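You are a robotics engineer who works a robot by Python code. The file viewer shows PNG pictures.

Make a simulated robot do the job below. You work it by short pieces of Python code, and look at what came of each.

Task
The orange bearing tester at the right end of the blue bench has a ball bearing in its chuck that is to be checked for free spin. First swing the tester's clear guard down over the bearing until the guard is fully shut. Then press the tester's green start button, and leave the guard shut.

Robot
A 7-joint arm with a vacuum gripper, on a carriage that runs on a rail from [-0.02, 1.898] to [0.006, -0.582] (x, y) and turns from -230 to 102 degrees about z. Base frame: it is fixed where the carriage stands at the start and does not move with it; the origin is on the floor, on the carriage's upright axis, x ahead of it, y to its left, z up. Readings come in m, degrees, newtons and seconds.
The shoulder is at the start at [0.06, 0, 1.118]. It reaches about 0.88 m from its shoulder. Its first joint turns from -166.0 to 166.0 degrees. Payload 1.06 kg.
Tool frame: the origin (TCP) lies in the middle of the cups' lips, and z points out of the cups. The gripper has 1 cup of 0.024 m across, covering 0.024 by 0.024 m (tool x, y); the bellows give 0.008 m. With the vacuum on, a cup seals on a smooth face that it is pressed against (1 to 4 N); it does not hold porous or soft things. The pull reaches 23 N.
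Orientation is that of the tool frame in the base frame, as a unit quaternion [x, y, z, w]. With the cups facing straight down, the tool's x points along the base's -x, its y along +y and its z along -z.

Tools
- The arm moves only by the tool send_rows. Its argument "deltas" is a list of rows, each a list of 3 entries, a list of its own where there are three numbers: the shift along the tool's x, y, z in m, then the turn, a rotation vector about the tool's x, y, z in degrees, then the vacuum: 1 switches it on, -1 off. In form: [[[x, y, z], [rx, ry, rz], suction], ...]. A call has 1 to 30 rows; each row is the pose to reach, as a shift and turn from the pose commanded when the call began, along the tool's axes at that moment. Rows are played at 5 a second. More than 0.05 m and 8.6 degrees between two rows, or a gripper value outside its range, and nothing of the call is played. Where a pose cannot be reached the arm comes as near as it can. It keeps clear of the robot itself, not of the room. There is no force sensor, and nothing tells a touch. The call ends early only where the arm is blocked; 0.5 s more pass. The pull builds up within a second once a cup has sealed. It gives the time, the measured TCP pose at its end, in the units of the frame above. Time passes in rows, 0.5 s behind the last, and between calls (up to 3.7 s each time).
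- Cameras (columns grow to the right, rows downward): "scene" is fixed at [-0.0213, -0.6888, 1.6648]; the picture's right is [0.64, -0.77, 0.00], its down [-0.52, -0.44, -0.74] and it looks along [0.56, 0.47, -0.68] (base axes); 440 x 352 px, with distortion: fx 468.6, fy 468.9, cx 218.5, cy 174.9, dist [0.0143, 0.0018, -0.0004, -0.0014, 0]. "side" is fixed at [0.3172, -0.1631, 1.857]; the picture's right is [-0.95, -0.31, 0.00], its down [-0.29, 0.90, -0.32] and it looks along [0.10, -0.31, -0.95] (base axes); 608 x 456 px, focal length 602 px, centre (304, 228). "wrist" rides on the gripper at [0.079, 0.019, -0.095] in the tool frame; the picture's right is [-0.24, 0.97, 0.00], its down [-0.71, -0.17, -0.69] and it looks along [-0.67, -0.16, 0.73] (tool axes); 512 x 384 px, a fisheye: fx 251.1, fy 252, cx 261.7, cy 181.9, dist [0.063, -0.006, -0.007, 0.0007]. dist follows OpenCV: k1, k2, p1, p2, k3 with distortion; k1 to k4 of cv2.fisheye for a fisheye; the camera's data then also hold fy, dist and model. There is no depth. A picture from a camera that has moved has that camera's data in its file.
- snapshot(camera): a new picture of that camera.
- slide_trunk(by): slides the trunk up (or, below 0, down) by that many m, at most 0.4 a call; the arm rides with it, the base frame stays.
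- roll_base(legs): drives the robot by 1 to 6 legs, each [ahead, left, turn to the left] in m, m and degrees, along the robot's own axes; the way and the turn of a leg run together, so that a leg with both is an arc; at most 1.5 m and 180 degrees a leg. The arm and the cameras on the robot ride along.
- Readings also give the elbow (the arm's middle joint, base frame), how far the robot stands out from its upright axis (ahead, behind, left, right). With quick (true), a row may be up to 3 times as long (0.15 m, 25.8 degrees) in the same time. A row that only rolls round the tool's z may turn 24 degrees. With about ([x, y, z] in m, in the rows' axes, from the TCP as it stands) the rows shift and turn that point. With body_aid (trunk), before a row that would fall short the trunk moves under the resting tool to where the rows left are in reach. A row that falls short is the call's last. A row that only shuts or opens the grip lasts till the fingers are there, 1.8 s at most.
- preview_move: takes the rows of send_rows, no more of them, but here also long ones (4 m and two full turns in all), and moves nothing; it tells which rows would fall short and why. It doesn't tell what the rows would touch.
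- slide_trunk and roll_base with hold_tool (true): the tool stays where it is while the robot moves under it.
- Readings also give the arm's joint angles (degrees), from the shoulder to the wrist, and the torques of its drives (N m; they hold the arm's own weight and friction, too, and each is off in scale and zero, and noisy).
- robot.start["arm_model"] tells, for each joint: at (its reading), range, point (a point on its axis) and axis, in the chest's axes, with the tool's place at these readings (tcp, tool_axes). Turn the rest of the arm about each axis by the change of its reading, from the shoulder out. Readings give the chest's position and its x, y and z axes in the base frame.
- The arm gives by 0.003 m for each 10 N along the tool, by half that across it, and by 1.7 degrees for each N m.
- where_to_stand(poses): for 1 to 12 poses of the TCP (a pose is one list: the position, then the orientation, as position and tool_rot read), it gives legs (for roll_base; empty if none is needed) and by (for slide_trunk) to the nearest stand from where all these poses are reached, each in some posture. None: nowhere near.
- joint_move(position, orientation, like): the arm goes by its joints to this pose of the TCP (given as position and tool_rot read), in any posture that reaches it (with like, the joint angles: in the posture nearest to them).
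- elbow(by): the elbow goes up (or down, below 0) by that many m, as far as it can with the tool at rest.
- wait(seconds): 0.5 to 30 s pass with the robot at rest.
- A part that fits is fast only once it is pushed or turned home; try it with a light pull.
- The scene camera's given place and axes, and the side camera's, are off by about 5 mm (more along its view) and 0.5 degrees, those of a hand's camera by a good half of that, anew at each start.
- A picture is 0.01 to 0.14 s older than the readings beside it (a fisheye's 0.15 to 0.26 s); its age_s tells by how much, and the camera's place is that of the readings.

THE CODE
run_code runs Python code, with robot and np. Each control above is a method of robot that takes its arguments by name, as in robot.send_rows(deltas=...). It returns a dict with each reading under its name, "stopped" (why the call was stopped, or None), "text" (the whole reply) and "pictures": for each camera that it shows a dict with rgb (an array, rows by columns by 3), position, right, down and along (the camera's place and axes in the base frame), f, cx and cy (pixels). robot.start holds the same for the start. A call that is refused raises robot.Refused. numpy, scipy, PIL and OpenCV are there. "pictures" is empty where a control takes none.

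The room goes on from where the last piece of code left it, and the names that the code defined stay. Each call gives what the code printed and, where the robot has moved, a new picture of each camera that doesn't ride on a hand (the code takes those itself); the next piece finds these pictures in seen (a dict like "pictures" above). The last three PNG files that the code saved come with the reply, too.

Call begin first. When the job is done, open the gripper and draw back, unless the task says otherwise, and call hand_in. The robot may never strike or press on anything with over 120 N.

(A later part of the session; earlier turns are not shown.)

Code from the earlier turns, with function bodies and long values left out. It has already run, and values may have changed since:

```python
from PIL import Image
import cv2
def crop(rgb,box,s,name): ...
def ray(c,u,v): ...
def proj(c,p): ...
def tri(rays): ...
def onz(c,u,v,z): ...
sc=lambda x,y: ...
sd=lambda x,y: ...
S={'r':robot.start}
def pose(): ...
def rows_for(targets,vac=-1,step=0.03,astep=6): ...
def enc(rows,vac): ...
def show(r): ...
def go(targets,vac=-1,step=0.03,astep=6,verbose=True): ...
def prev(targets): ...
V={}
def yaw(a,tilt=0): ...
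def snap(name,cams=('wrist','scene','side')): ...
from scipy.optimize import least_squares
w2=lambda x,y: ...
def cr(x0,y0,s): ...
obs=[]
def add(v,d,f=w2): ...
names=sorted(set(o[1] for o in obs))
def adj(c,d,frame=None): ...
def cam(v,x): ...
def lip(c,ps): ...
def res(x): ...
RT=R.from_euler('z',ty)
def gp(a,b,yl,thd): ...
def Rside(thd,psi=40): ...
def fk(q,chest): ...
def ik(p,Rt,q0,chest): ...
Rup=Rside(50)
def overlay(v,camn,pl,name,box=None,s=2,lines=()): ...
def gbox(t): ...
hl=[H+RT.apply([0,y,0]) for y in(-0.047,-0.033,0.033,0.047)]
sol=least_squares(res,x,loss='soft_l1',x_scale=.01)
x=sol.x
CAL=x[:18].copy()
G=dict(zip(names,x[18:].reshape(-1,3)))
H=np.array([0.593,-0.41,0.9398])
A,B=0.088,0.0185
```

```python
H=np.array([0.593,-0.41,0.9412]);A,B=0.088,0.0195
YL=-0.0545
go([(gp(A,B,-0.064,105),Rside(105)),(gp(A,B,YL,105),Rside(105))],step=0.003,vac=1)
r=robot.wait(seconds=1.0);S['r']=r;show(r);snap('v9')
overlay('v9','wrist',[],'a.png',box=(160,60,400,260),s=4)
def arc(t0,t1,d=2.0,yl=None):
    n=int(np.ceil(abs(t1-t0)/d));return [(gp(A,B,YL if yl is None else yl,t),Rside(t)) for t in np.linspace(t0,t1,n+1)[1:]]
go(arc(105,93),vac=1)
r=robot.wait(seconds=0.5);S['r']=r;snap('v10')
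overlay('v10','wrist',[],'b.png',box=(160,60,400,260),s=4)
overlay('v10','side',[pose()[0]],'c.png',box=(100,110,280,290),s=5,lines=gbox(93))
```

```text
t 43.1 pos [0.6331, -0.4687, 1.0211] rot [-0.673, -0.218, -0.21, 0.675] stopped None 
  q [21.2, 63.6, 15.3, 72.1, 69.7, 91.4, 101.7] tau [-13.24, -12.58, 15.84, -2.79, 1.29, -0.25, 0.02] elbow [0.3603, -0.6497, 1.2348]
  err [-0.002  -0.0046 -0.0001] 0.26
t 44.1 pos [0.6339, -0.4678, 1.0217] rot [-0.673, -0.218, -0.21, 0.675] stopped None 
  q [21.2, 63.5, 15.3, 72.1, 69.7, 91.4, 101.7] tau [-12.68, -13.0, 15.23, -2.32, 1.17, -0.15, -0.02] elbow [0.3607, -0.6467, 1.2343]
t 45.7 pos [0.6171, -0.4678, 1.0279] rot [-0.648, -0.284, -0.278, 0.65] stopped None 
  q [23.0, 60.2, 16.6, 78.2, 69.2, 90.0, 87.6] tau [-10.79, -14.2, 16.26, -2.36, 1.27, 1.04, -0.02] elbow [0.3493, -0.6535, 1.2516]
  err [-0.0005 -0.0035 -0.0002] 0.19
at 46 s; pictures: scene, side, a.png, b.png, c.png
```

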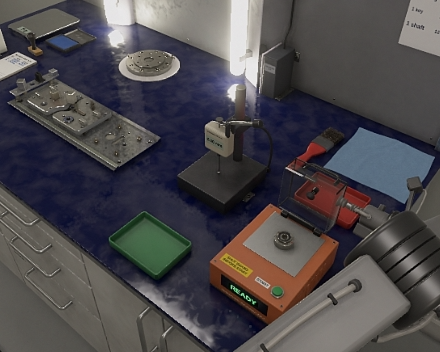

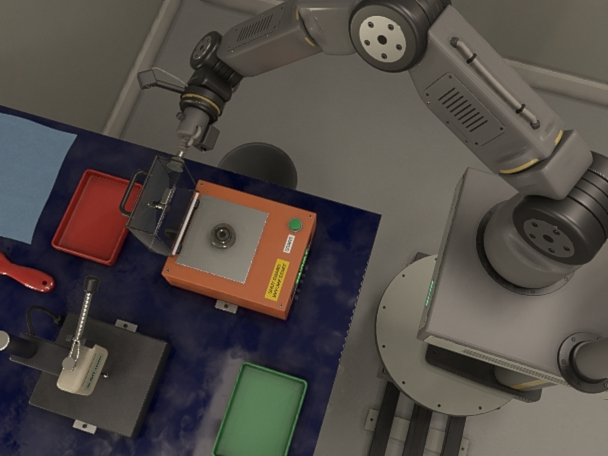

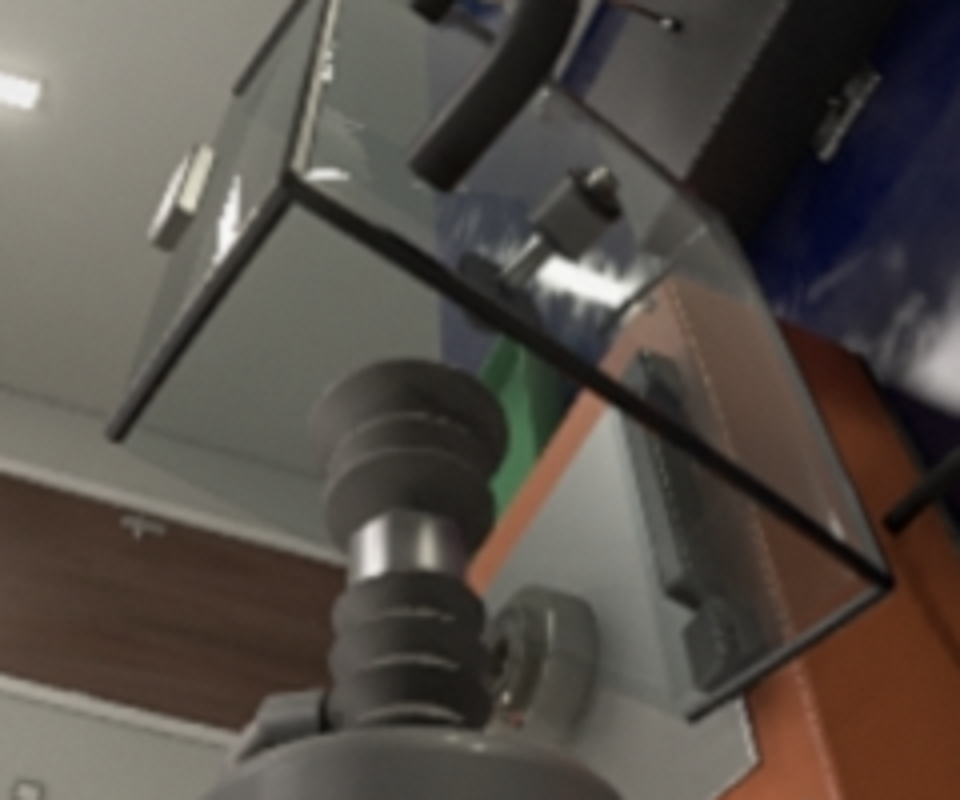

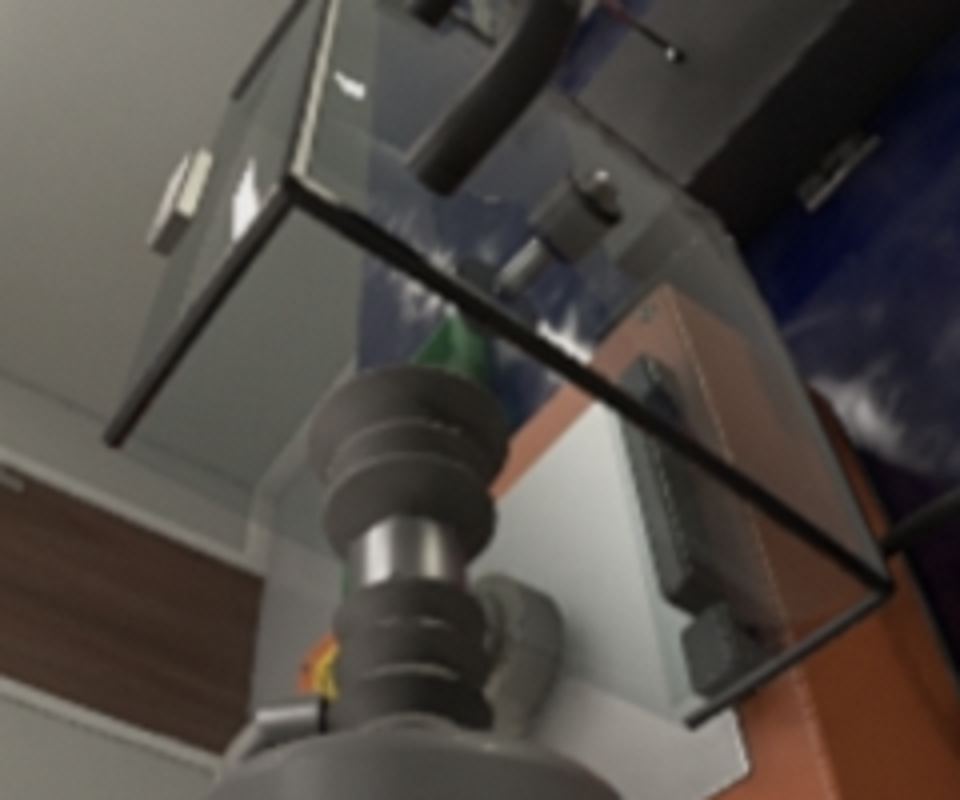

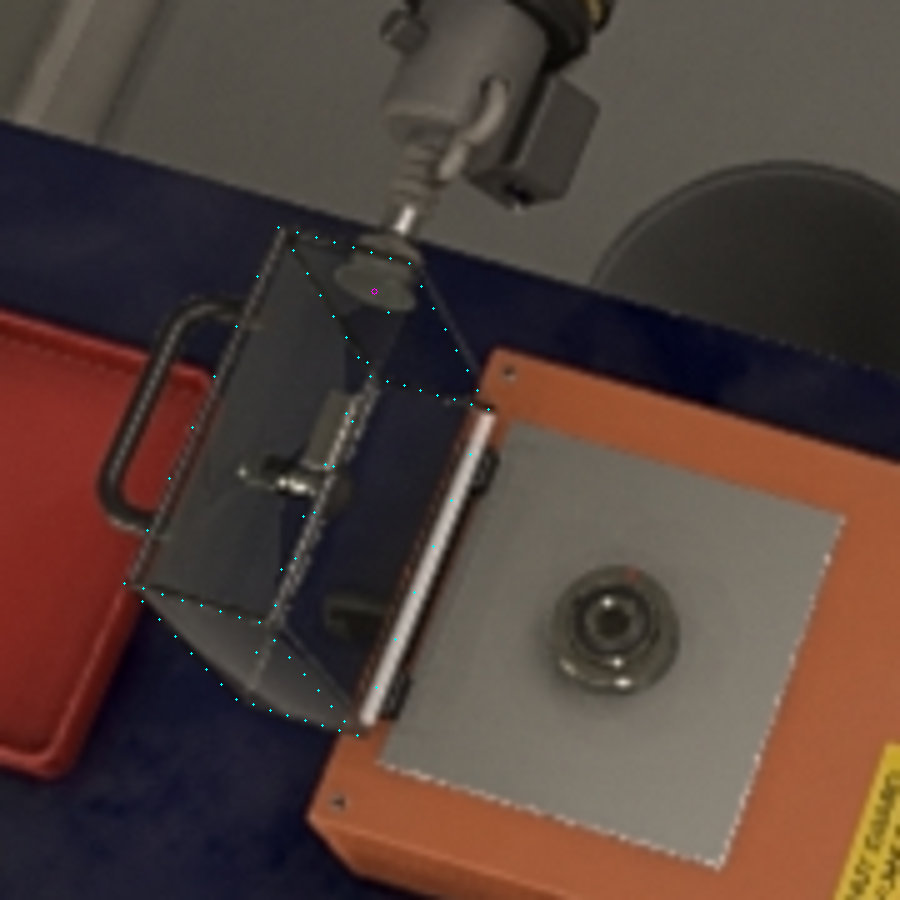

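```python
def wrench(r,tau0=None):
    q=np.array(r['joint angles']);ch=np.array(r['chest position']);p,Rm,_=fk(q,ch);J=[]
    for i in range(7):
        dq=q.copy();dq[i]+=0.01;J.append((fk(dq,ch)[0]-p)/np.radians(0.01))
    return np.array(J)
YL=-0.0575
go([(gp(A,B,YL,93),Rside(93))],step=0.001,vac=1)
go(arc(93,76),vac=1)
go(arc(76,60),vac=1)
r=robot.wait(seconds=0.5);S['r']=r;show(r);snap('v11')
print(wrench(r))
overlay('v11','wrist',[],'b.png',box=(160,60,400,260),s=4)
overlay('v11','side',[pose()[0]],'c.png',box=(100,110,280,290),s=5,lines=gbox(60))
```

```text
t 46.8 pos [0.6171, -0.4676, 1.0279] rot [-0.647, -0.284, -0.279, 0.65] stopped None 
  q [23.0, 60.3, 16.6, 78.2, 69.1, 90.1, 87.6] tau [-8.5, -13.95, 14.24, -3.51, 1.32, 1.15, -0.03] elbow [0.3493, -0.6535, 1.2516]
  err [-0.0005 -0.0003 -0.0002] 0.12
t 49.1 pos [0.5906, -0.4684, 1.0315] rot [-0.597, -0.377, -0.373, 0.602] stopped None 
  q [25.9, 56.9, 18.4, 85.7, 68.0, 88.8, 67.2] tau [-8.78, -13.04, 15.1, -1.76, 1.11, 1.37, -0.06] elbow [0.3361, -0.6617, 1.2675]
  err [-0.0006 -0.0009  0.0002] 0.19
t 51.1 pos [0.5673, -0.4683, 1.026] rot [-0.539, -0.456, -0.453, 0.544] stopped None 
  q [28.3, 54.9, 20.0, 91.8, 66.8, 87.3, 47.9] tau [-9.13, -11.92, 15.49, -0.05, 0.39, 1.32, 0.02] elbow [0.3276, -0.6723, 1.2801]
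  err [ 0.0009 -0.0005 -0.0012] 0.19
t 51.6 pos [0.5672, -0.4683, 1.0259] rot [-0.538, -0.457, -0.454, 0.543] stopped None 
  q [28.4, 54.9, 20.0, 91.8, 66.7, 87.3, 47.8] tau [-9.24, -11.97, 15.35, -0.04, 0.5, 1.3, 0.09] elbow [0.3276, -0.6723, 1.2801]
[[ 0.0757 -0.5008  0.    ]
 [-0.0796  0.0431 -0.4045]
 [-0.0084  0.3531  0.2494]
 [-0.2893  0.136  -0.164 ]
 [ 0.1557  0.0016  0.1219]
 [-0.122  -0.0019  0.1559]
 [ 0.     -0.      0.0001]]
at 52 s; pictures: scene, side, b.png, c.png
```

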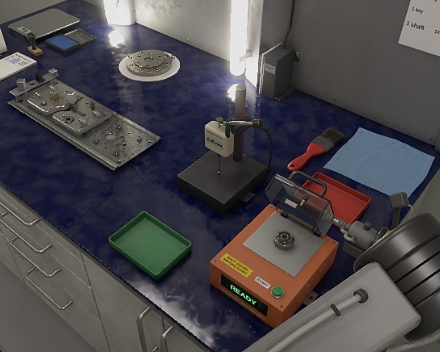

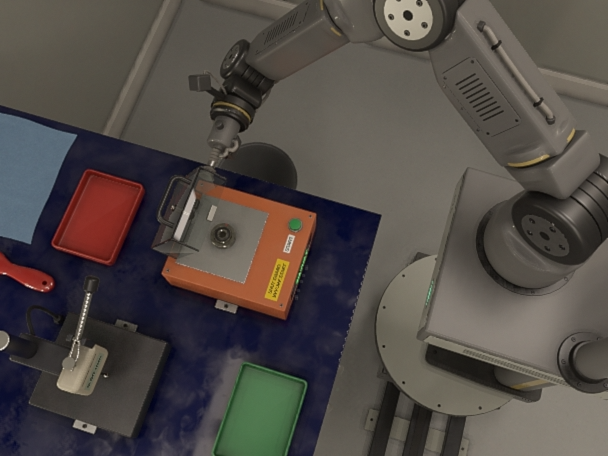

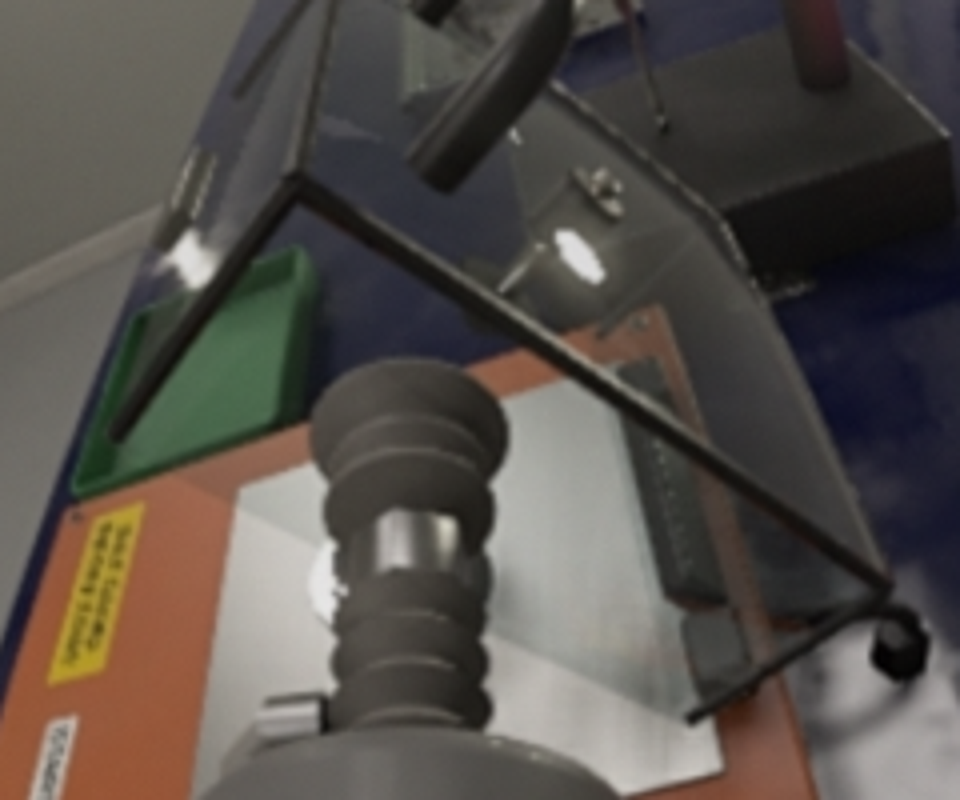

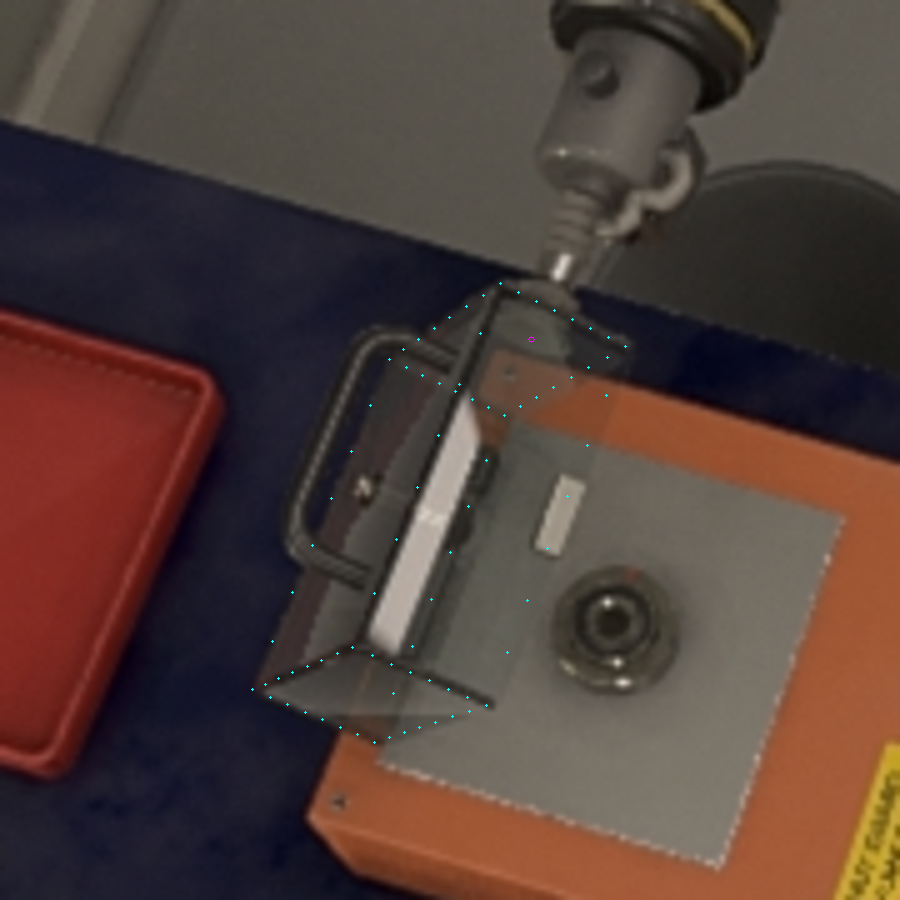

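```python
for YL in(-0.059,-0.060,-0.061,-0.062):
    r=go([(gp(A,B,YL,60),Rside(60))],step=0.001,vac=1)
    if r['joint torques'][0]>-3.5:break
print(YL)
```

```text
t 52.1 pos [0.5671, -0.4684, 1.0259] rot [-0.538, -0.457, -0.453, 0.544] stopped None 
  q [28.4, 55.0, 20.0, 91.7, 66.7, 87.4, 47.8] tau [-7.34, -11.59, 12.89, -0.38, 0.15, 1.14, 0.08] elbow [0.3276, -0.6723, 1.2801]
  err [ 0.0006  0.0009 -0.0013] 0.21
t 52.4 pos [0.567, -0.4685, 1.0259] rot [-0.537, -0.458, -0.454, 0.544] stopped None 
  q [28.4, 55.0, 20.0, 91.7, 66.7, 87.4, 47.8] tau [-7.74, -11.59, 13.12, -0.26, 0.23, 1.12, 0.12] elbow [0.3276, -0.6723, 1.2801]
  err [ 0.0005  0.0018 -0.0013] 0.39
t 52.7 pos [0.5668, -0.4687, 1.0258] rot [-0.538, -0.457, -0.453, 0.544] stopped None 
  q [28.5, 55.0, 20.0, 91.7, 66.6, 87.5, 47.8] tau [-6.22, -11.96, 11.56, -0.51, 0.22, 1.15, 0.11] elbow [0.3276, -0.6723, 1.2801]
  err [ 0.0003  0.0026 -0.0014] 0.21
t 53.2 pos [0.567, -0.4694, 1.0267] rot [-0.538, -0.457, -0.453, 0.544] stopped None 
  q [28.5, 55.0, 19.9, 91.7, 66.6, 87.5, 47.8] tau [-5.57, -11.63, 11.14, -1.63, 0.35, 1.11, 0.13] elbow [0.3276, -0.6723, 1.2801]
  err [ 0.0005  0.0029 -0.0005] 0.21
-0.062
at 53 s; pictures: scene, side
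```

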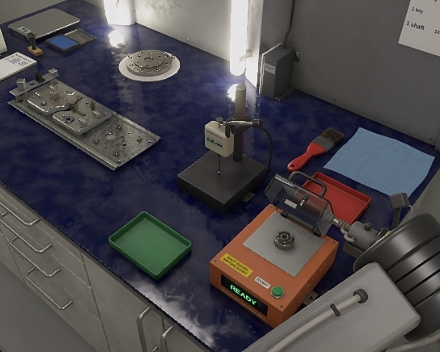

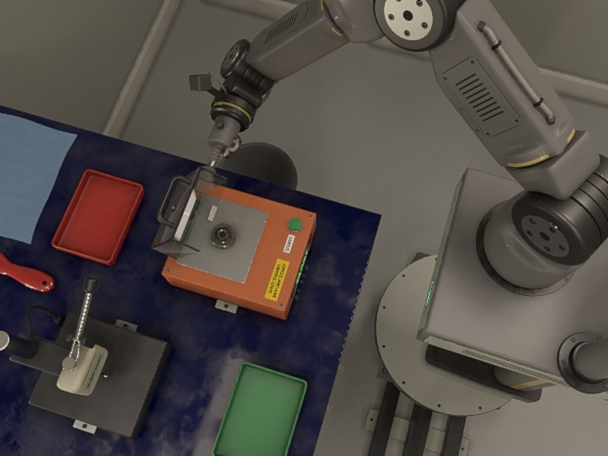

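```python
for i in range(2):
    r=robot.wait(seconds=1.0);S['r']=r;show(r)
print(r['text'])
snap('v12')
overlay('v12','wrist',[],'b.png',box=(160,60,400,260),s=4)
```

```text
t 54.2 pos [0.5663, -0.4696, 1.0269] rot [-0.538, -0.457, -0.453, 0.544] stopped None 
  q [28.5, 55.0, 19.9, 91.7, 66.5, 87.6, 47.8] tau [-6.47, -11.9, 11.78, -1.29, 0.42, 0.97, 0.1] elbow [0.3249, -0.6703, 1.2804]
t 55.2 pos [0.5663, -0.4696, 1.0269] rot [-0.538, -0.457, -0.453, 0.544] stopped None 
  q [28.5, 55.0, 19.9, 91.7, 66.5, 87.6, 47.8] tau [-6.55, -11.92, 11.85, -1.1, 0.45, 0.98, 0.12] elbow [0.3289, -0.673, 1.28]
clock: 55.2
position: [0.5663, -0.4696, 1.0269]
tool_rot: [-0.538, -0.457, -0.453, 0.544]
joint angles: [28.5, 55.0, 19.9, 91.7, 66.5, 87.6, 47.8]
joint torques: [-6.55, -11.92, 11.85, -1.1, 0.45, 0.98, 0.12]
elbow: [0.3289, -0.673, 1.28]
trunk travel left (down, up): [-0.525, 0.065]
robot x, y, heading: [0.0039, -0.5433, -0.2]
stands out: [0.617, 0.223, 2.652, 0.251]
chest position: [0.0058, -0.5411, 1.1184]
chest axes: [[1.0, -0.0031, -0.0002], [0.0031, 1.0, -0.0006], [0.0002, 0.0006, 1.0]]
at 55 s; pictures: scene, side, b.png
```

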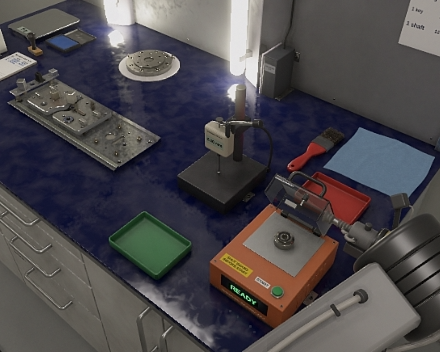

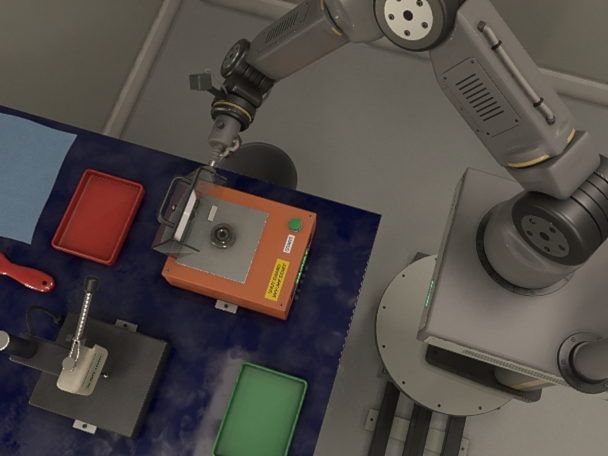

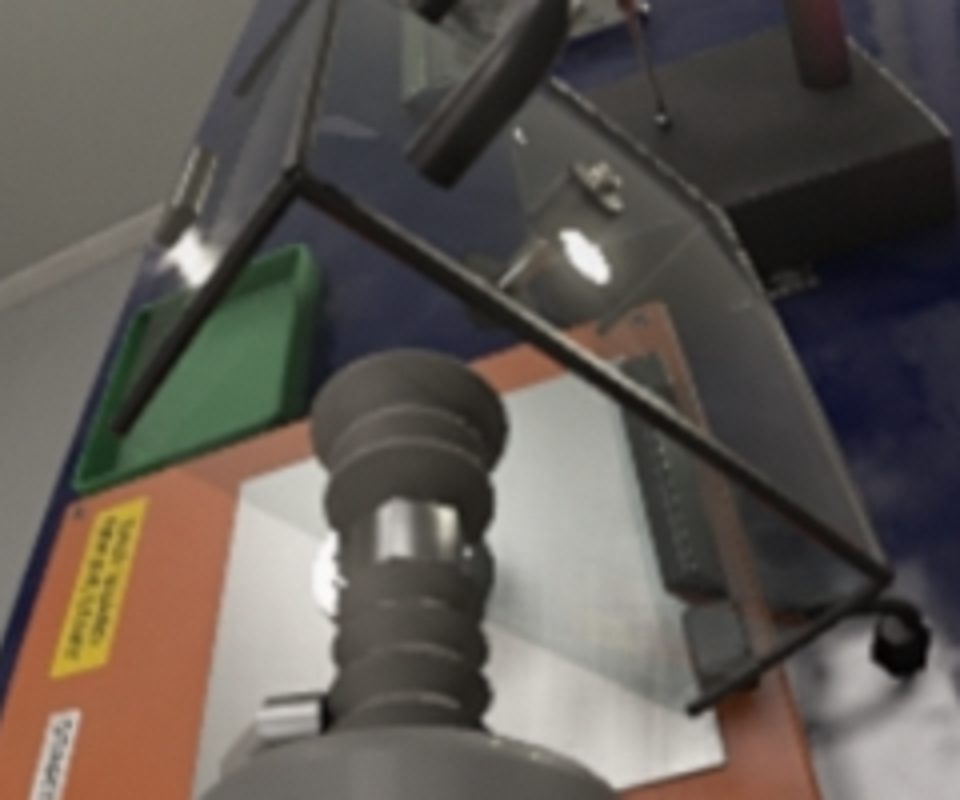

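```python
YL=-0.0585
go([(gp(A,B,YL,60),Rside(60))],step=0.002,vac=1)
go(arc(60,36),vac=1)
snap('v13')
go(arc(36,12),vac=1)
r=robot.wait(seconds=0.5);S['r']=r;show(r);snap('v14')
overlay('v14','wrist',[],'a.png',s=2)
overlay('v14','wrist',[],'b.png',box=(160,60,400,260),s=4)
overlay('v14','side',[pose()[0]],'c.png',box=(150,110,330,290),s=5,lines=gbox(12))
```

```text
t 55.7 pos [0.5664, -0.4695, 1.0269] rot [-0.539, -0.456, -0.453, 0.544] stopped None 
  q [28.5, 55.0, 19.9, 91.8, 66.6, 87.5, 48.0] tau [-9.19, -12.6, 15.3, -0.89, 1.04, 1.12, 0.07] elbow [0.327, -0.6694, 1.279]
  err [-0.0001 -0.0007 -0.0003] 0.19
t 58.5 pos [0.5351, -0.4697, 1.0088] rot [0.432, 0.56, 0.556, -0.437] stopped None 
  q [32.1, 54.6, 22.0, 98.7, 64.3, 84.7, 18.8] tau [-8.61, -11.32, 14.26, 1.25, -0.13, 1.45, 0.07] elbow [0.3211, -0.6882, 1.2829]
  err [ 0.0013 -0.0006  0.0001] 0.19
t 61.3 pos [0.5138, -0.4692, 0.9789] rot [0.308, 0.636, 0.635, -0.312] stopped None 
  q [35.0, 57.8, 23.9, 101.7, 61.4, 81.7, -8.9] tau [-7.65, -10.21, 14.25, 4.27, -0.74, 1.49, 0.09] elbow [0.3151, -0.704, 1.2664]
  err [0.0023 0.0001 0.0003] 0.23
t 61.8 pos [0.5136, -0.4693, 0.9785] rot [0.307, 0.637, 0.634, -0.312] stopped None 
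  q [35.1, 57.9, 24.0, 101.7, 61.3, 81.7, -9.2] tau [-7.98, -9.79, 14.19, 3.92, -0.67, 1.54, 0.09] elbow [0.315, -0.7026, 1.267]
at 62 s; pictures: scene, side, a.png, b.png, c.png
```

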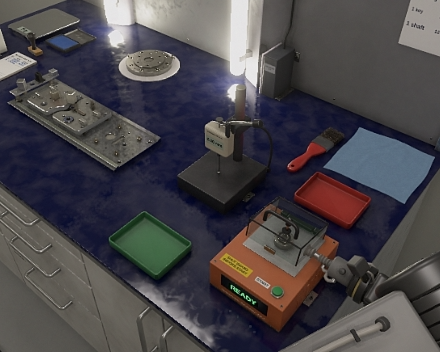

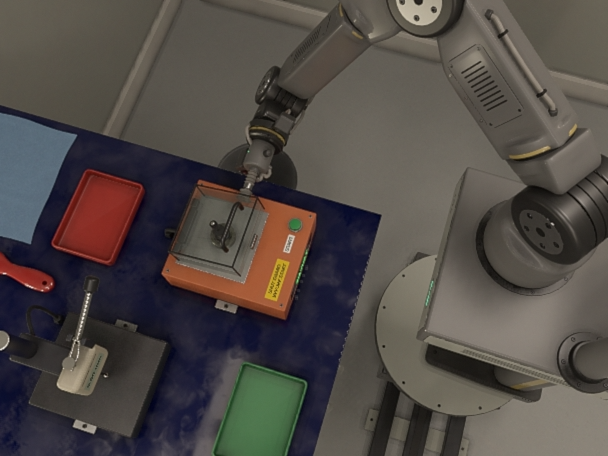

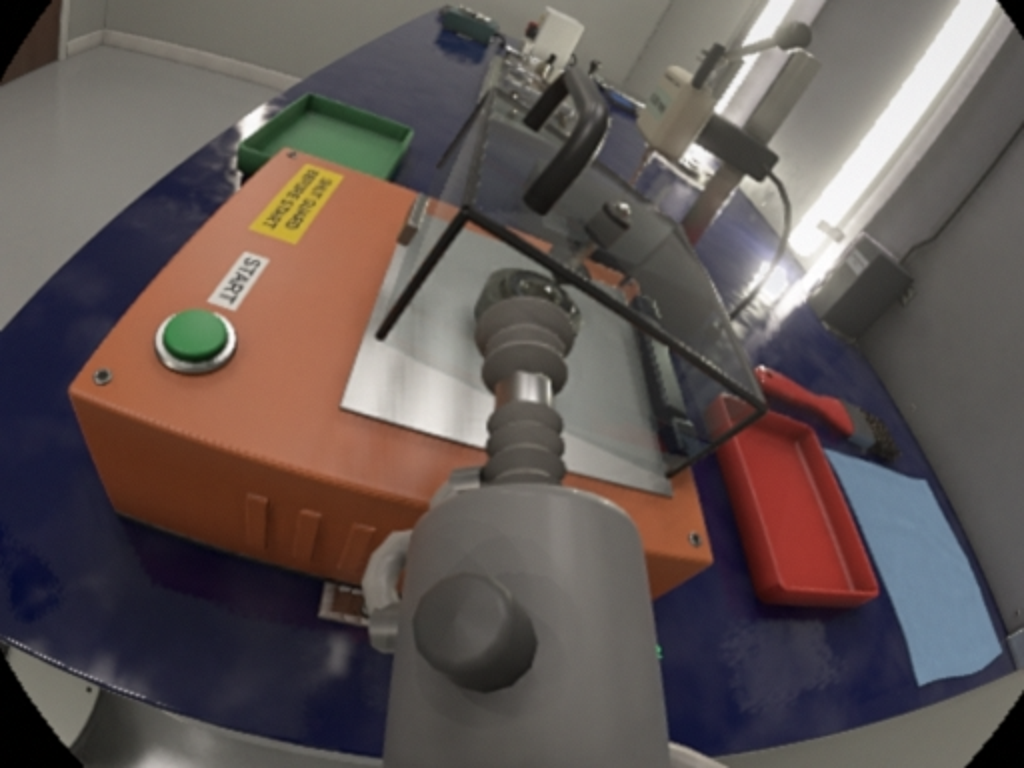

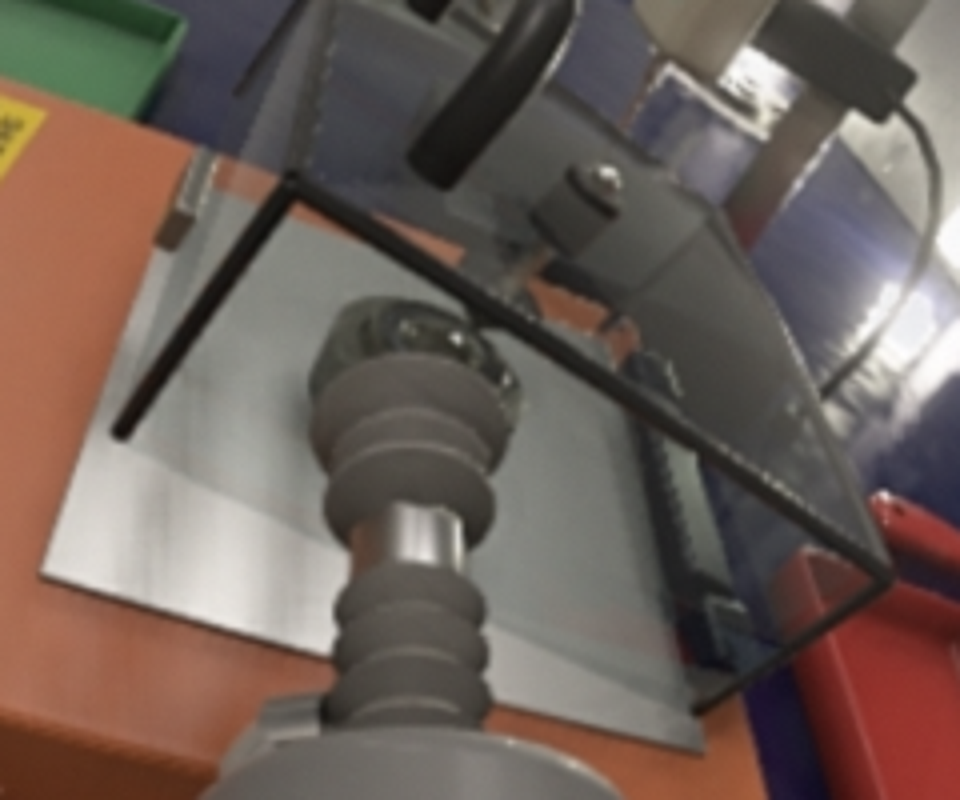

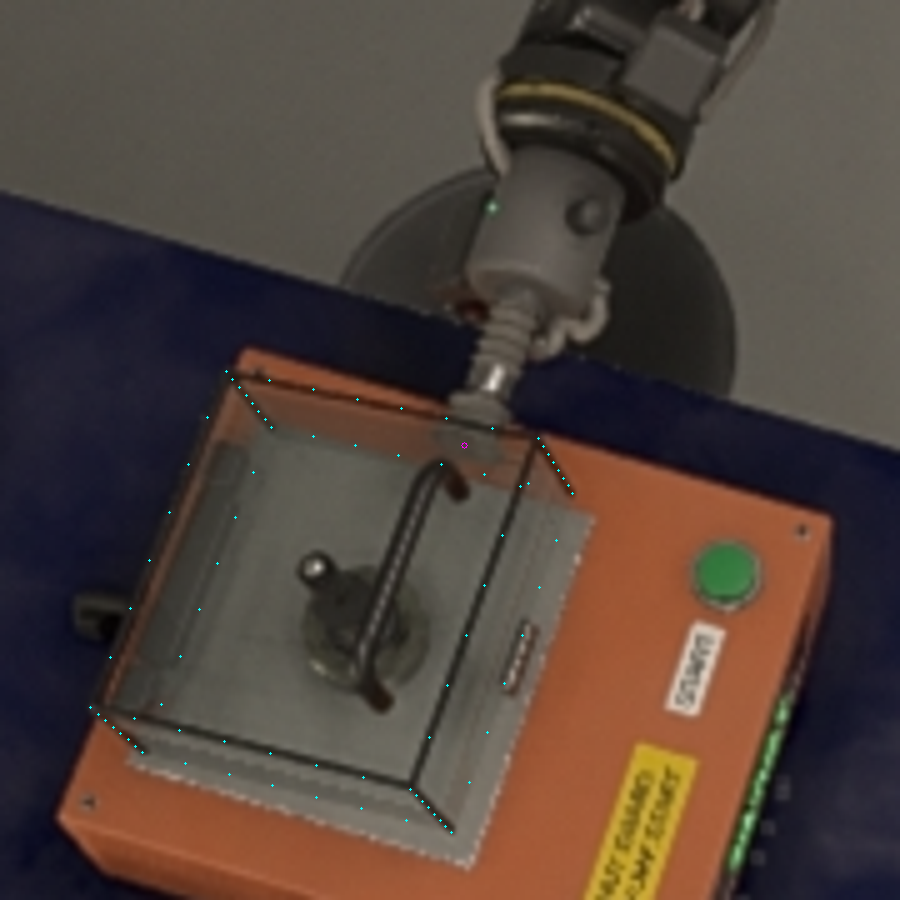

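```python
H=H+np.array([0.0017,0,0])
go(arc(12,5,d=1.5),vac=1)
for t0,t1 in((5,3),(3,1),(1,-0.5)):
    go(arc(t0,t1,d=1.0),vac=1)
r=robot.wait(seconds=0.5);S['r']=r;show(r);snap('v15')
overlay('v15','wrist',[],'a.png',s=2)
overlay('v15','wrist',[],'b.png',box=(160,60,400,260),s=4)
overlay('v15','scene',[],'c.png',box=(205,185,385,335),s=5)
```

```text
t 63.4 pos [0.5102, -0.4708, 0.9683] rot [0.265, 0.655, 0.652, -0.274] stopped None 
  q [35.7, 59.5, 24.5, 101.5, 60.1, 80.9, -17.0] tau [-7.59, -9.91, 14.25, 2.81, 0.12, 1.04, 0.14] elbow [0.3182, -0.7091, 1.2579]
  err [ 0.0009 -0.0015  0.    ] 0.29
t 64.0 pos [0.5079, -0.4703, 0.9643] rot [0.255, 0.659, 0.657, -0.263] stopped None 
  q [35.9, 60.0, 24.7, 101.5, 59.9, 80.6, -19.1] tau [-7.79, -10.14, 15.6, 3.05, 0.17, 1.39, 0.11] elbow [0.3225, -0.7081, 1.2554]
  err [-0.0005 -0.001  -0.001 ] 0.15
t 64.7 pos [0.5077, -0.4699, 0.9618] rot [0.244, 0.664, 0.66, -0.253] stopped None 
  q [36.1, 60.4, 24.8, 101.4, 59.5, 80.4, -21.0] tau [-7.27, -10.22, 14.67, 2.61, 0.08, 1.07, -0.13] elbow [0.3179, -0.7106, 1.2528]
  err [ 0.0001 -0.0006 -0.0004] 0.29
t 65.2 pos [0.5071, -0.471, 0.9618] rot [0.236, 0.665, 0.665, -0.245] stopped None 
  q [36.2, 60.7, 25.0, 101.3, 59.5, 80.4, -22.3] tau [-7.84, -8.87, 13.76, 4.12, -0.6, 0.48, -0.12] elbow [0.3194, -0.7106, 1.2488]
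  err [ 0.     -0.0017  0.0019] 0.39
t 65.7 pos [0.5071, -0.4709, 0.9618] rot [0.236, 0.665, 0.665, -0.245] stopped None 
  q [36.2, 60.6, 25.0, 101.4, 59.5, 80.4, -22.4] tau [-8.21, -9.13, 13.27, 4.01, -0.6, 0.61, -0.11] elbow [0.3194, -0.7106, 1.2488]
at 66 s; pictures: scene, side, a.png, b.png, c.png
```

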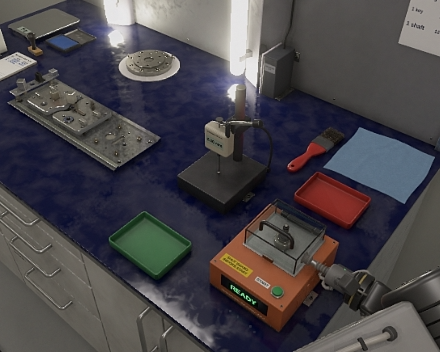

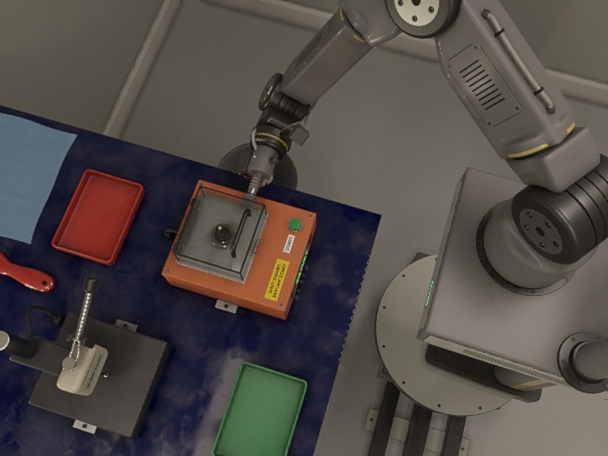

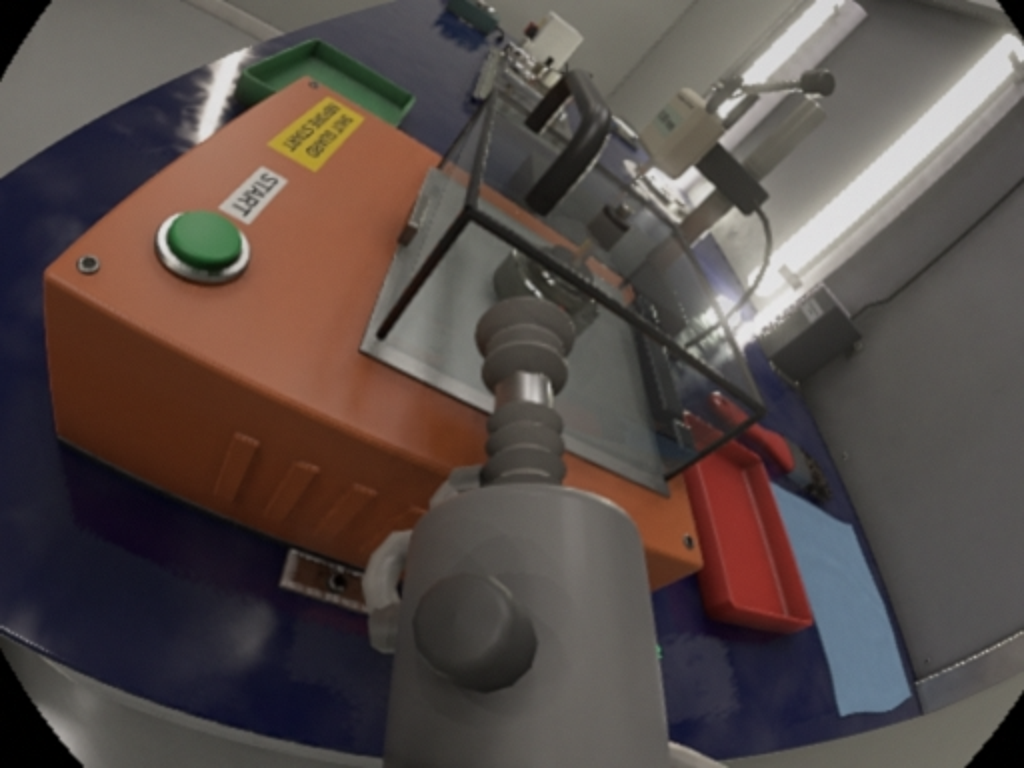

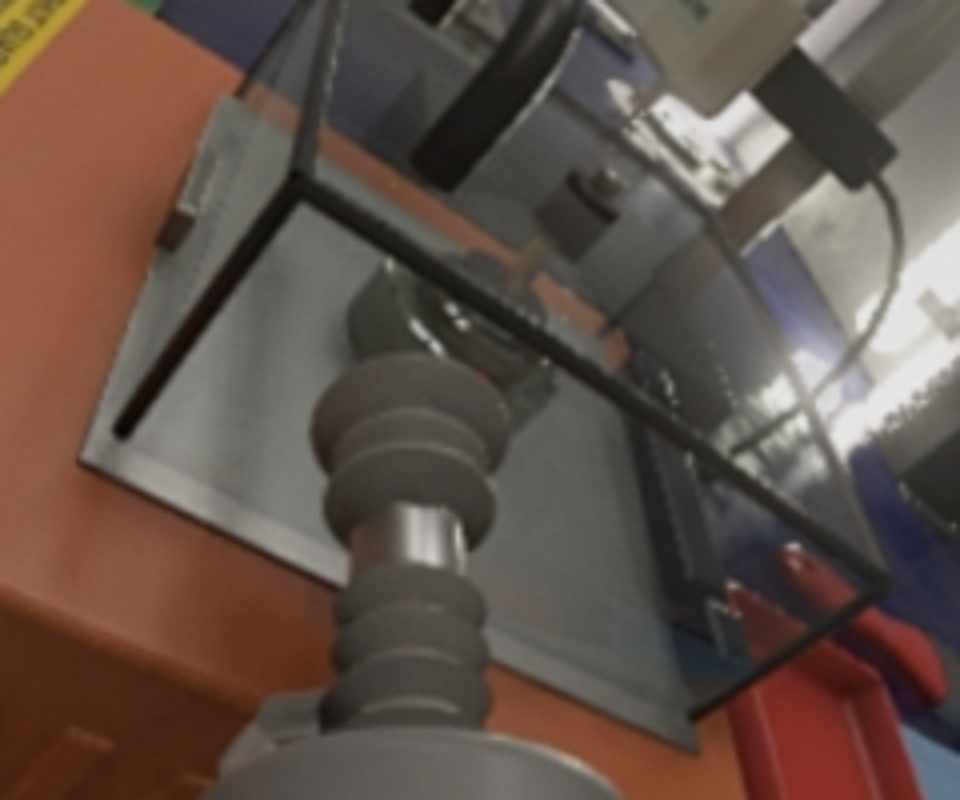

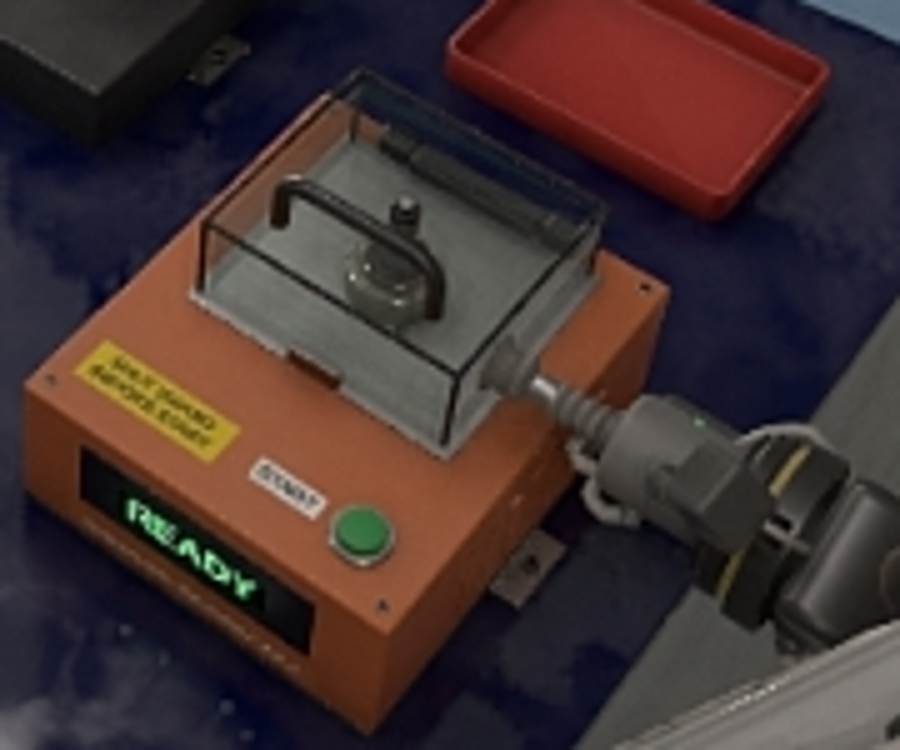

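```python
go([(gp(A,B,YL,-1.7),Rside(-0.5))],step=0.001,vac=1)
snap('v16')
go([(gp(A,B,YL,-0.3),Rside(-0.3))],step=0.001,vac=1)
go([(gp(A,B,YL,-0.3),Rside(-0.3))]*3,vac=-1)
r=robot.wait(seconds=1.0);S['r']=r;show(r)
go([(gp(A,B,-0.068,-0.3)+[0,0,0.001],Rside(-0.3))],step=0.003,vac=-1)
go([(gp(A,B,-0.105,-0.3)+[0,0,0.008],Rside(-0.3))],step=0.01,vac=-1)
r=robot.wait(seconds=0.5);S['r']=r;snap('v17')
overlay('v16','wrist',[],'a.png',box=(160,60,400,260),s=4)
overlay('v17','wrist',[],'b.png',box=(160,20,400,220),s=4)
overlay('v17','scene',[],'c.png',box=(205,185,385,335),s=5)
```

```text
t 66.2 pos [0.5071, -0.4708, 0.9618] rot [0.236, 0.665, 0.665, -0.245] stopped None 
  q [36.2, 60.7, 25.0, 101.3, 59.4, 80.4, -22.5] tau [-8.24, -8.03, 11.9, 4.67, -1.13, -0.12, -0.13] elbow [0.3214, -0.7095, 1.2507]
  err [ 0.0004 -0.0015  0.0037] 0.39
t 66.9 pos [0.5071, -0.4709, 0.9618] rot [0.236, 0.665, 0.665, -0.245] stopped None 
  q [36.2, 60.7, 25.0, 101.3, 59.4, 80.4, -22.4] tau [-7.19, -9.49, 12.75, 3.42, -0.39, 0.36, -0.06] elbow [0.3218, -0.712, 1.2534]
  err [-0.0001 -0.0016  0.0016] 0.29
t 68.2 pos [0.5071, -0.47, 0.9599] rot [0.236, 0.665, 0.665, -0.245] stopped None 
  q [36.2, 60.8, 25.0, 101.4, 59.4, 80.3, -22.6] tau [0.53, -11.31, 4.87, -2.42, 0.38, 0.57, 0.02] elbow [0.3218, -0.7112, 1.251]
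  err [-0.0001 -0.0007 -0.0003] 0.29
t 69.2 pos [0.5071, -0.47, 0.9599] rot [0.236, 0.665, 0.665, -0.245] stopped None 
  q [36.2, 60.8, 25.0, 101.4, 59.4, 80.3, -22.6] tau [0.5, -11.27, 4.88, -2.39, 0.37, 0.6, 0.04] elbow [0.3218, -0.7112, 1.251]
t 70.3 pos [0.5055, -0.4807, 0.9616] rot [0.236, 0.665, 0.665, -0.245] stopped None 
  q [36.9, 60.6, 24.5, 100.9, 58.7, 81.4, -22.2] tau [0.61, -10.94, 4.79, -2.6, 0.34, 0.59, 0.03] elbow [0.3127, -0.7157, 1.2519]
  err [-0.0018 -0.0019  0.0004] 0.29
t 71.5 pos [0.5056, -0.5156, 0.9682] rot [0.234, 0.666, 0.665, -0.245] stopped None 
  q [39.5, 60.1, 23.0, 98.6, 56.2, 85.4, -20.4] tau [0.3, -11.45, 4.56, -2.69, 0.45, 0.57, 0.02] elbow [0.3109, -0.7243, 1.2558]
  err [-0.002   0.0002 -0.    ] 0.4
at 72 s; pictures: scene, side, a.png, b.png, c.png
```

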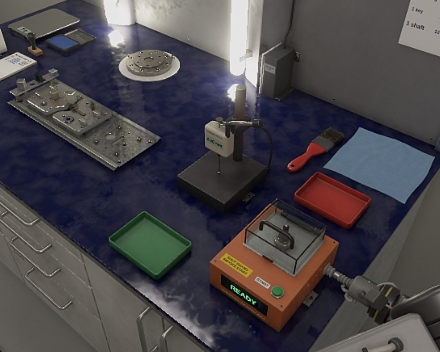

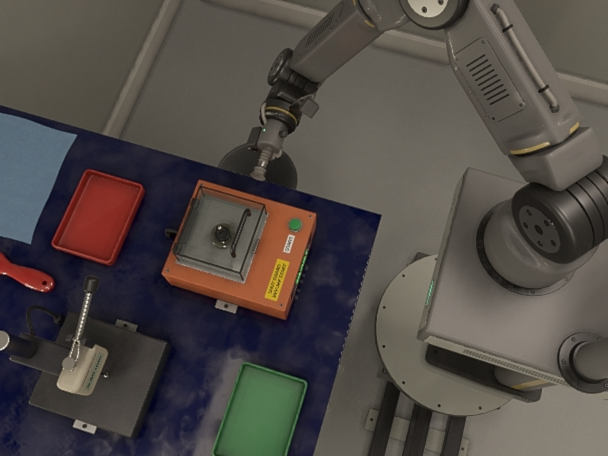

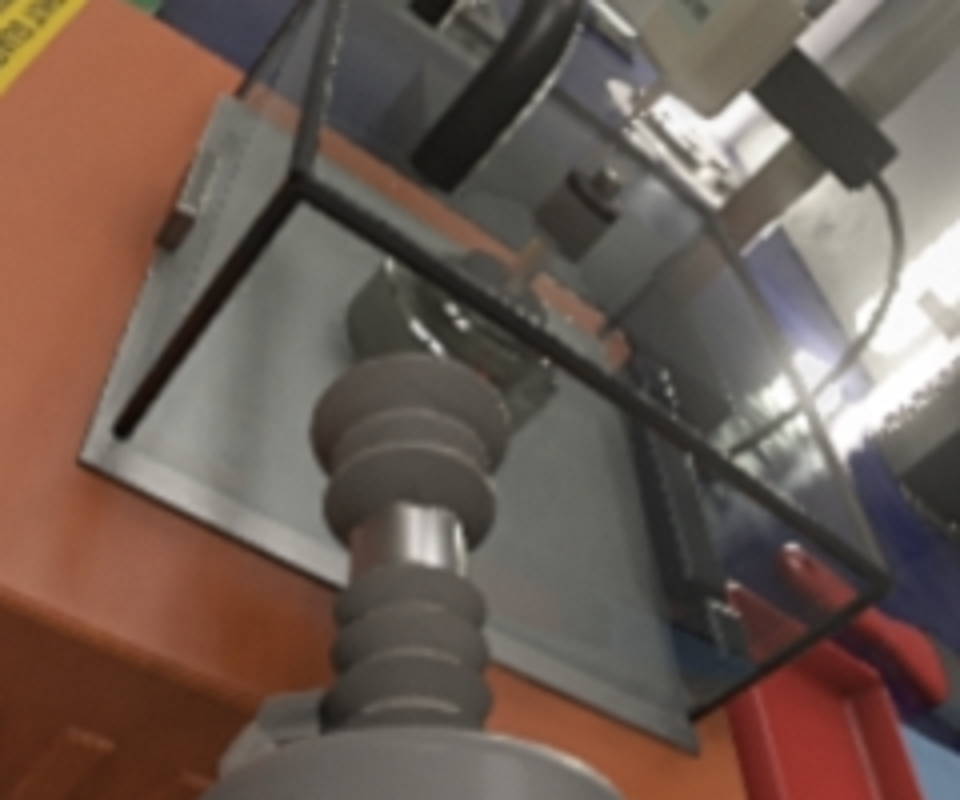

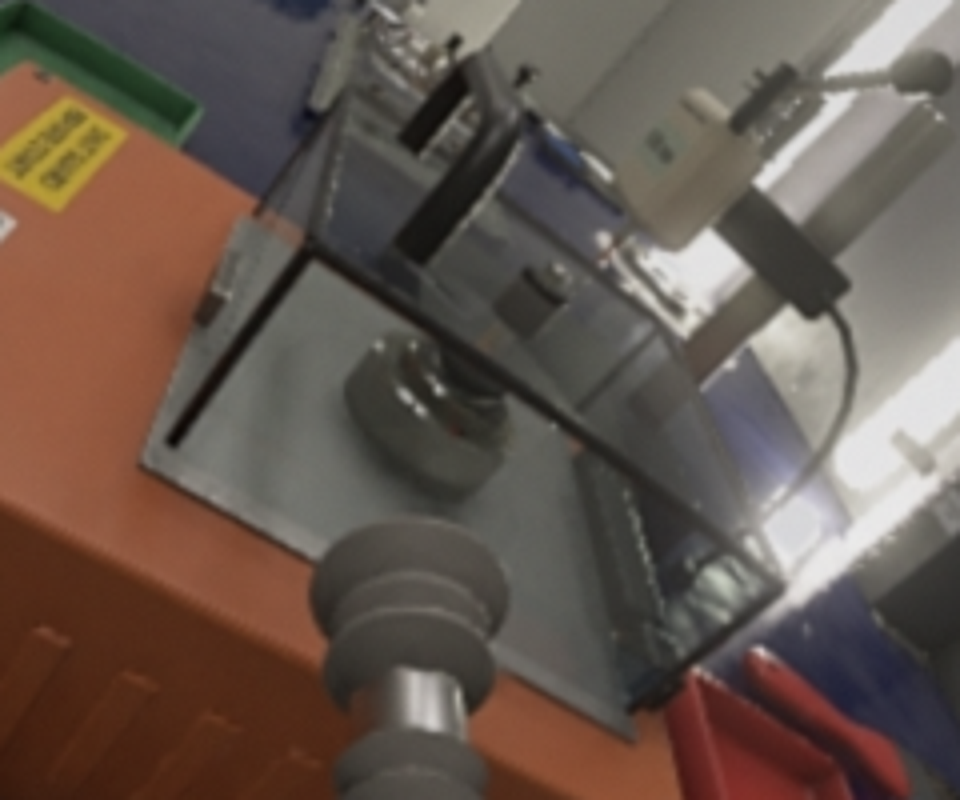

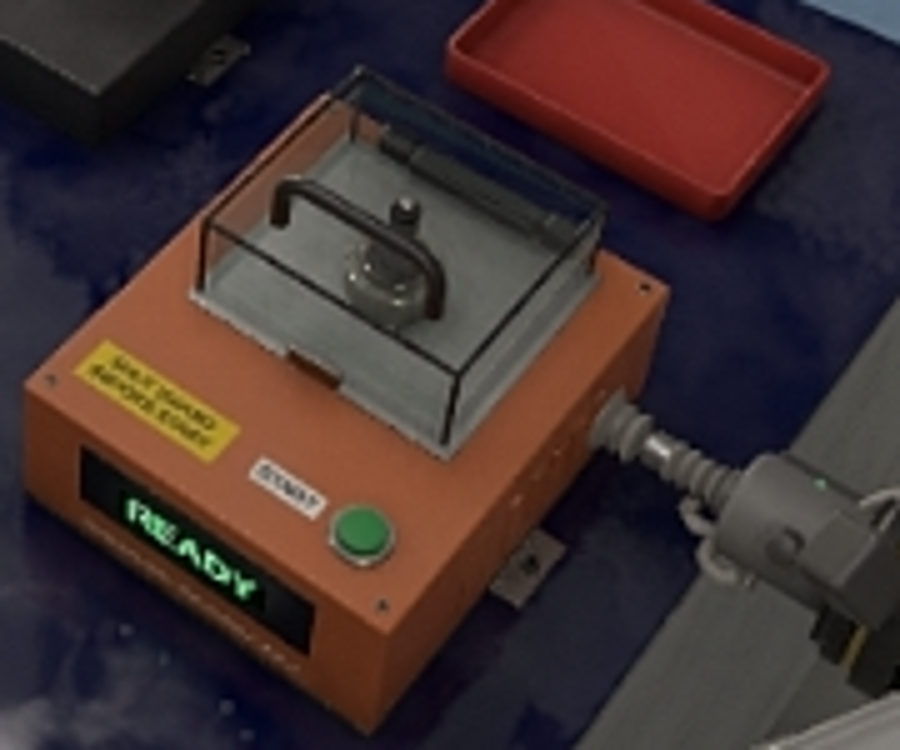

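```python
def ony(c,u,v,yl):
    o,d=ray(c,u,v);n=RT.apply([0,1,0]);p0=H+n*yl;return o+d*((p0-o)@n)/(d@n)
for v,f,d in(('v17',cr(160,20,4),dict(Fb=(173,443),Ft=(310,245),Bt=(781,588),Bb=(633,708),pF=(141,463),pB=(635,742))),
             ('v16',cr(160,60,4),dict(Fb=(121,435),Ft=(299,181),Bt=(887,583),Bb=(695,718),pF=(80,462),pB=(698,751)))):
    c=cam(v,x);q={k:ony(c,*f(*uv),-0.0615 if k[0]=='p' else -0.058) for k,uv in d.items()}
    for k in q:print(v,k,q[k])
    ang=lambda a,b:np.degrees(np.arctan2(q[a][2]-q[b][2],q[b][0]-q[a][0]))
    print('top',ang('Ft','Bt'),'bottom',ang('Fb','Bb'),'plate',ang('pF','pB'))
# lower, level look at the gap
go([(gp(A,B,-0.125,0)+[-0.03,0,0.0],Rside(-25))],step=0.015,vac=-1)
robot.wait(seconds=0.5);snap('v18')
overlay('v18','wrist',[],'a.png',s=2)
```

```text
v17 Fb [ 0.4785 -0.4691  0.94  ]
v17 Ft [ 0.4782 -0.4691  0.9819]
v17 Bt [ 0.5863 -0.4681  0.9811]
v17 Bb [ 0.5863 -0.4681  0.9403]
v17 pF [ 0.4754 -0.4726  0.9358]
v17 pB [ 0.5911 -0.4715  0.9355]
top 0.4292564321347194 bottom -0.1510031602115853 plate 0.1468338340863377
v16 Fb [ 0.4769 -0.4691  0.9399]
v16 Ft [ 0.4767 -0.4691  0.9821]
v16 Bt [ 0.5834 -0.4681  0.982 ]
v16 Bb [ 0.5844 -0.4681  0.9402]
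v16 pF [ 0.4738 -0.4727  0.9358]
v16 pB [ 0.5884 -0.4716  0.9366]
top 0.06431744767524397 bottom -0.1514958090442108 plate -0.3938648601715582
t 73.4 pos [0.4781, -0.5361, 0.9615] rot [0.09, 0.702, 0.7, -0.096] stopped None 
  q [45.7, 60.3, 25.2, 102.4, 51.4, 83.9, -46.4] tau [0.39, -10.93, 4.47, -2.34, 0.32, 0.53, 0.01] elbow [0.2889, -0.7506, 1.2536]
  err [ 0.0002 -0.0003  0.0008] 0.16
at 74 s; pictures: scene, side, a.png
```

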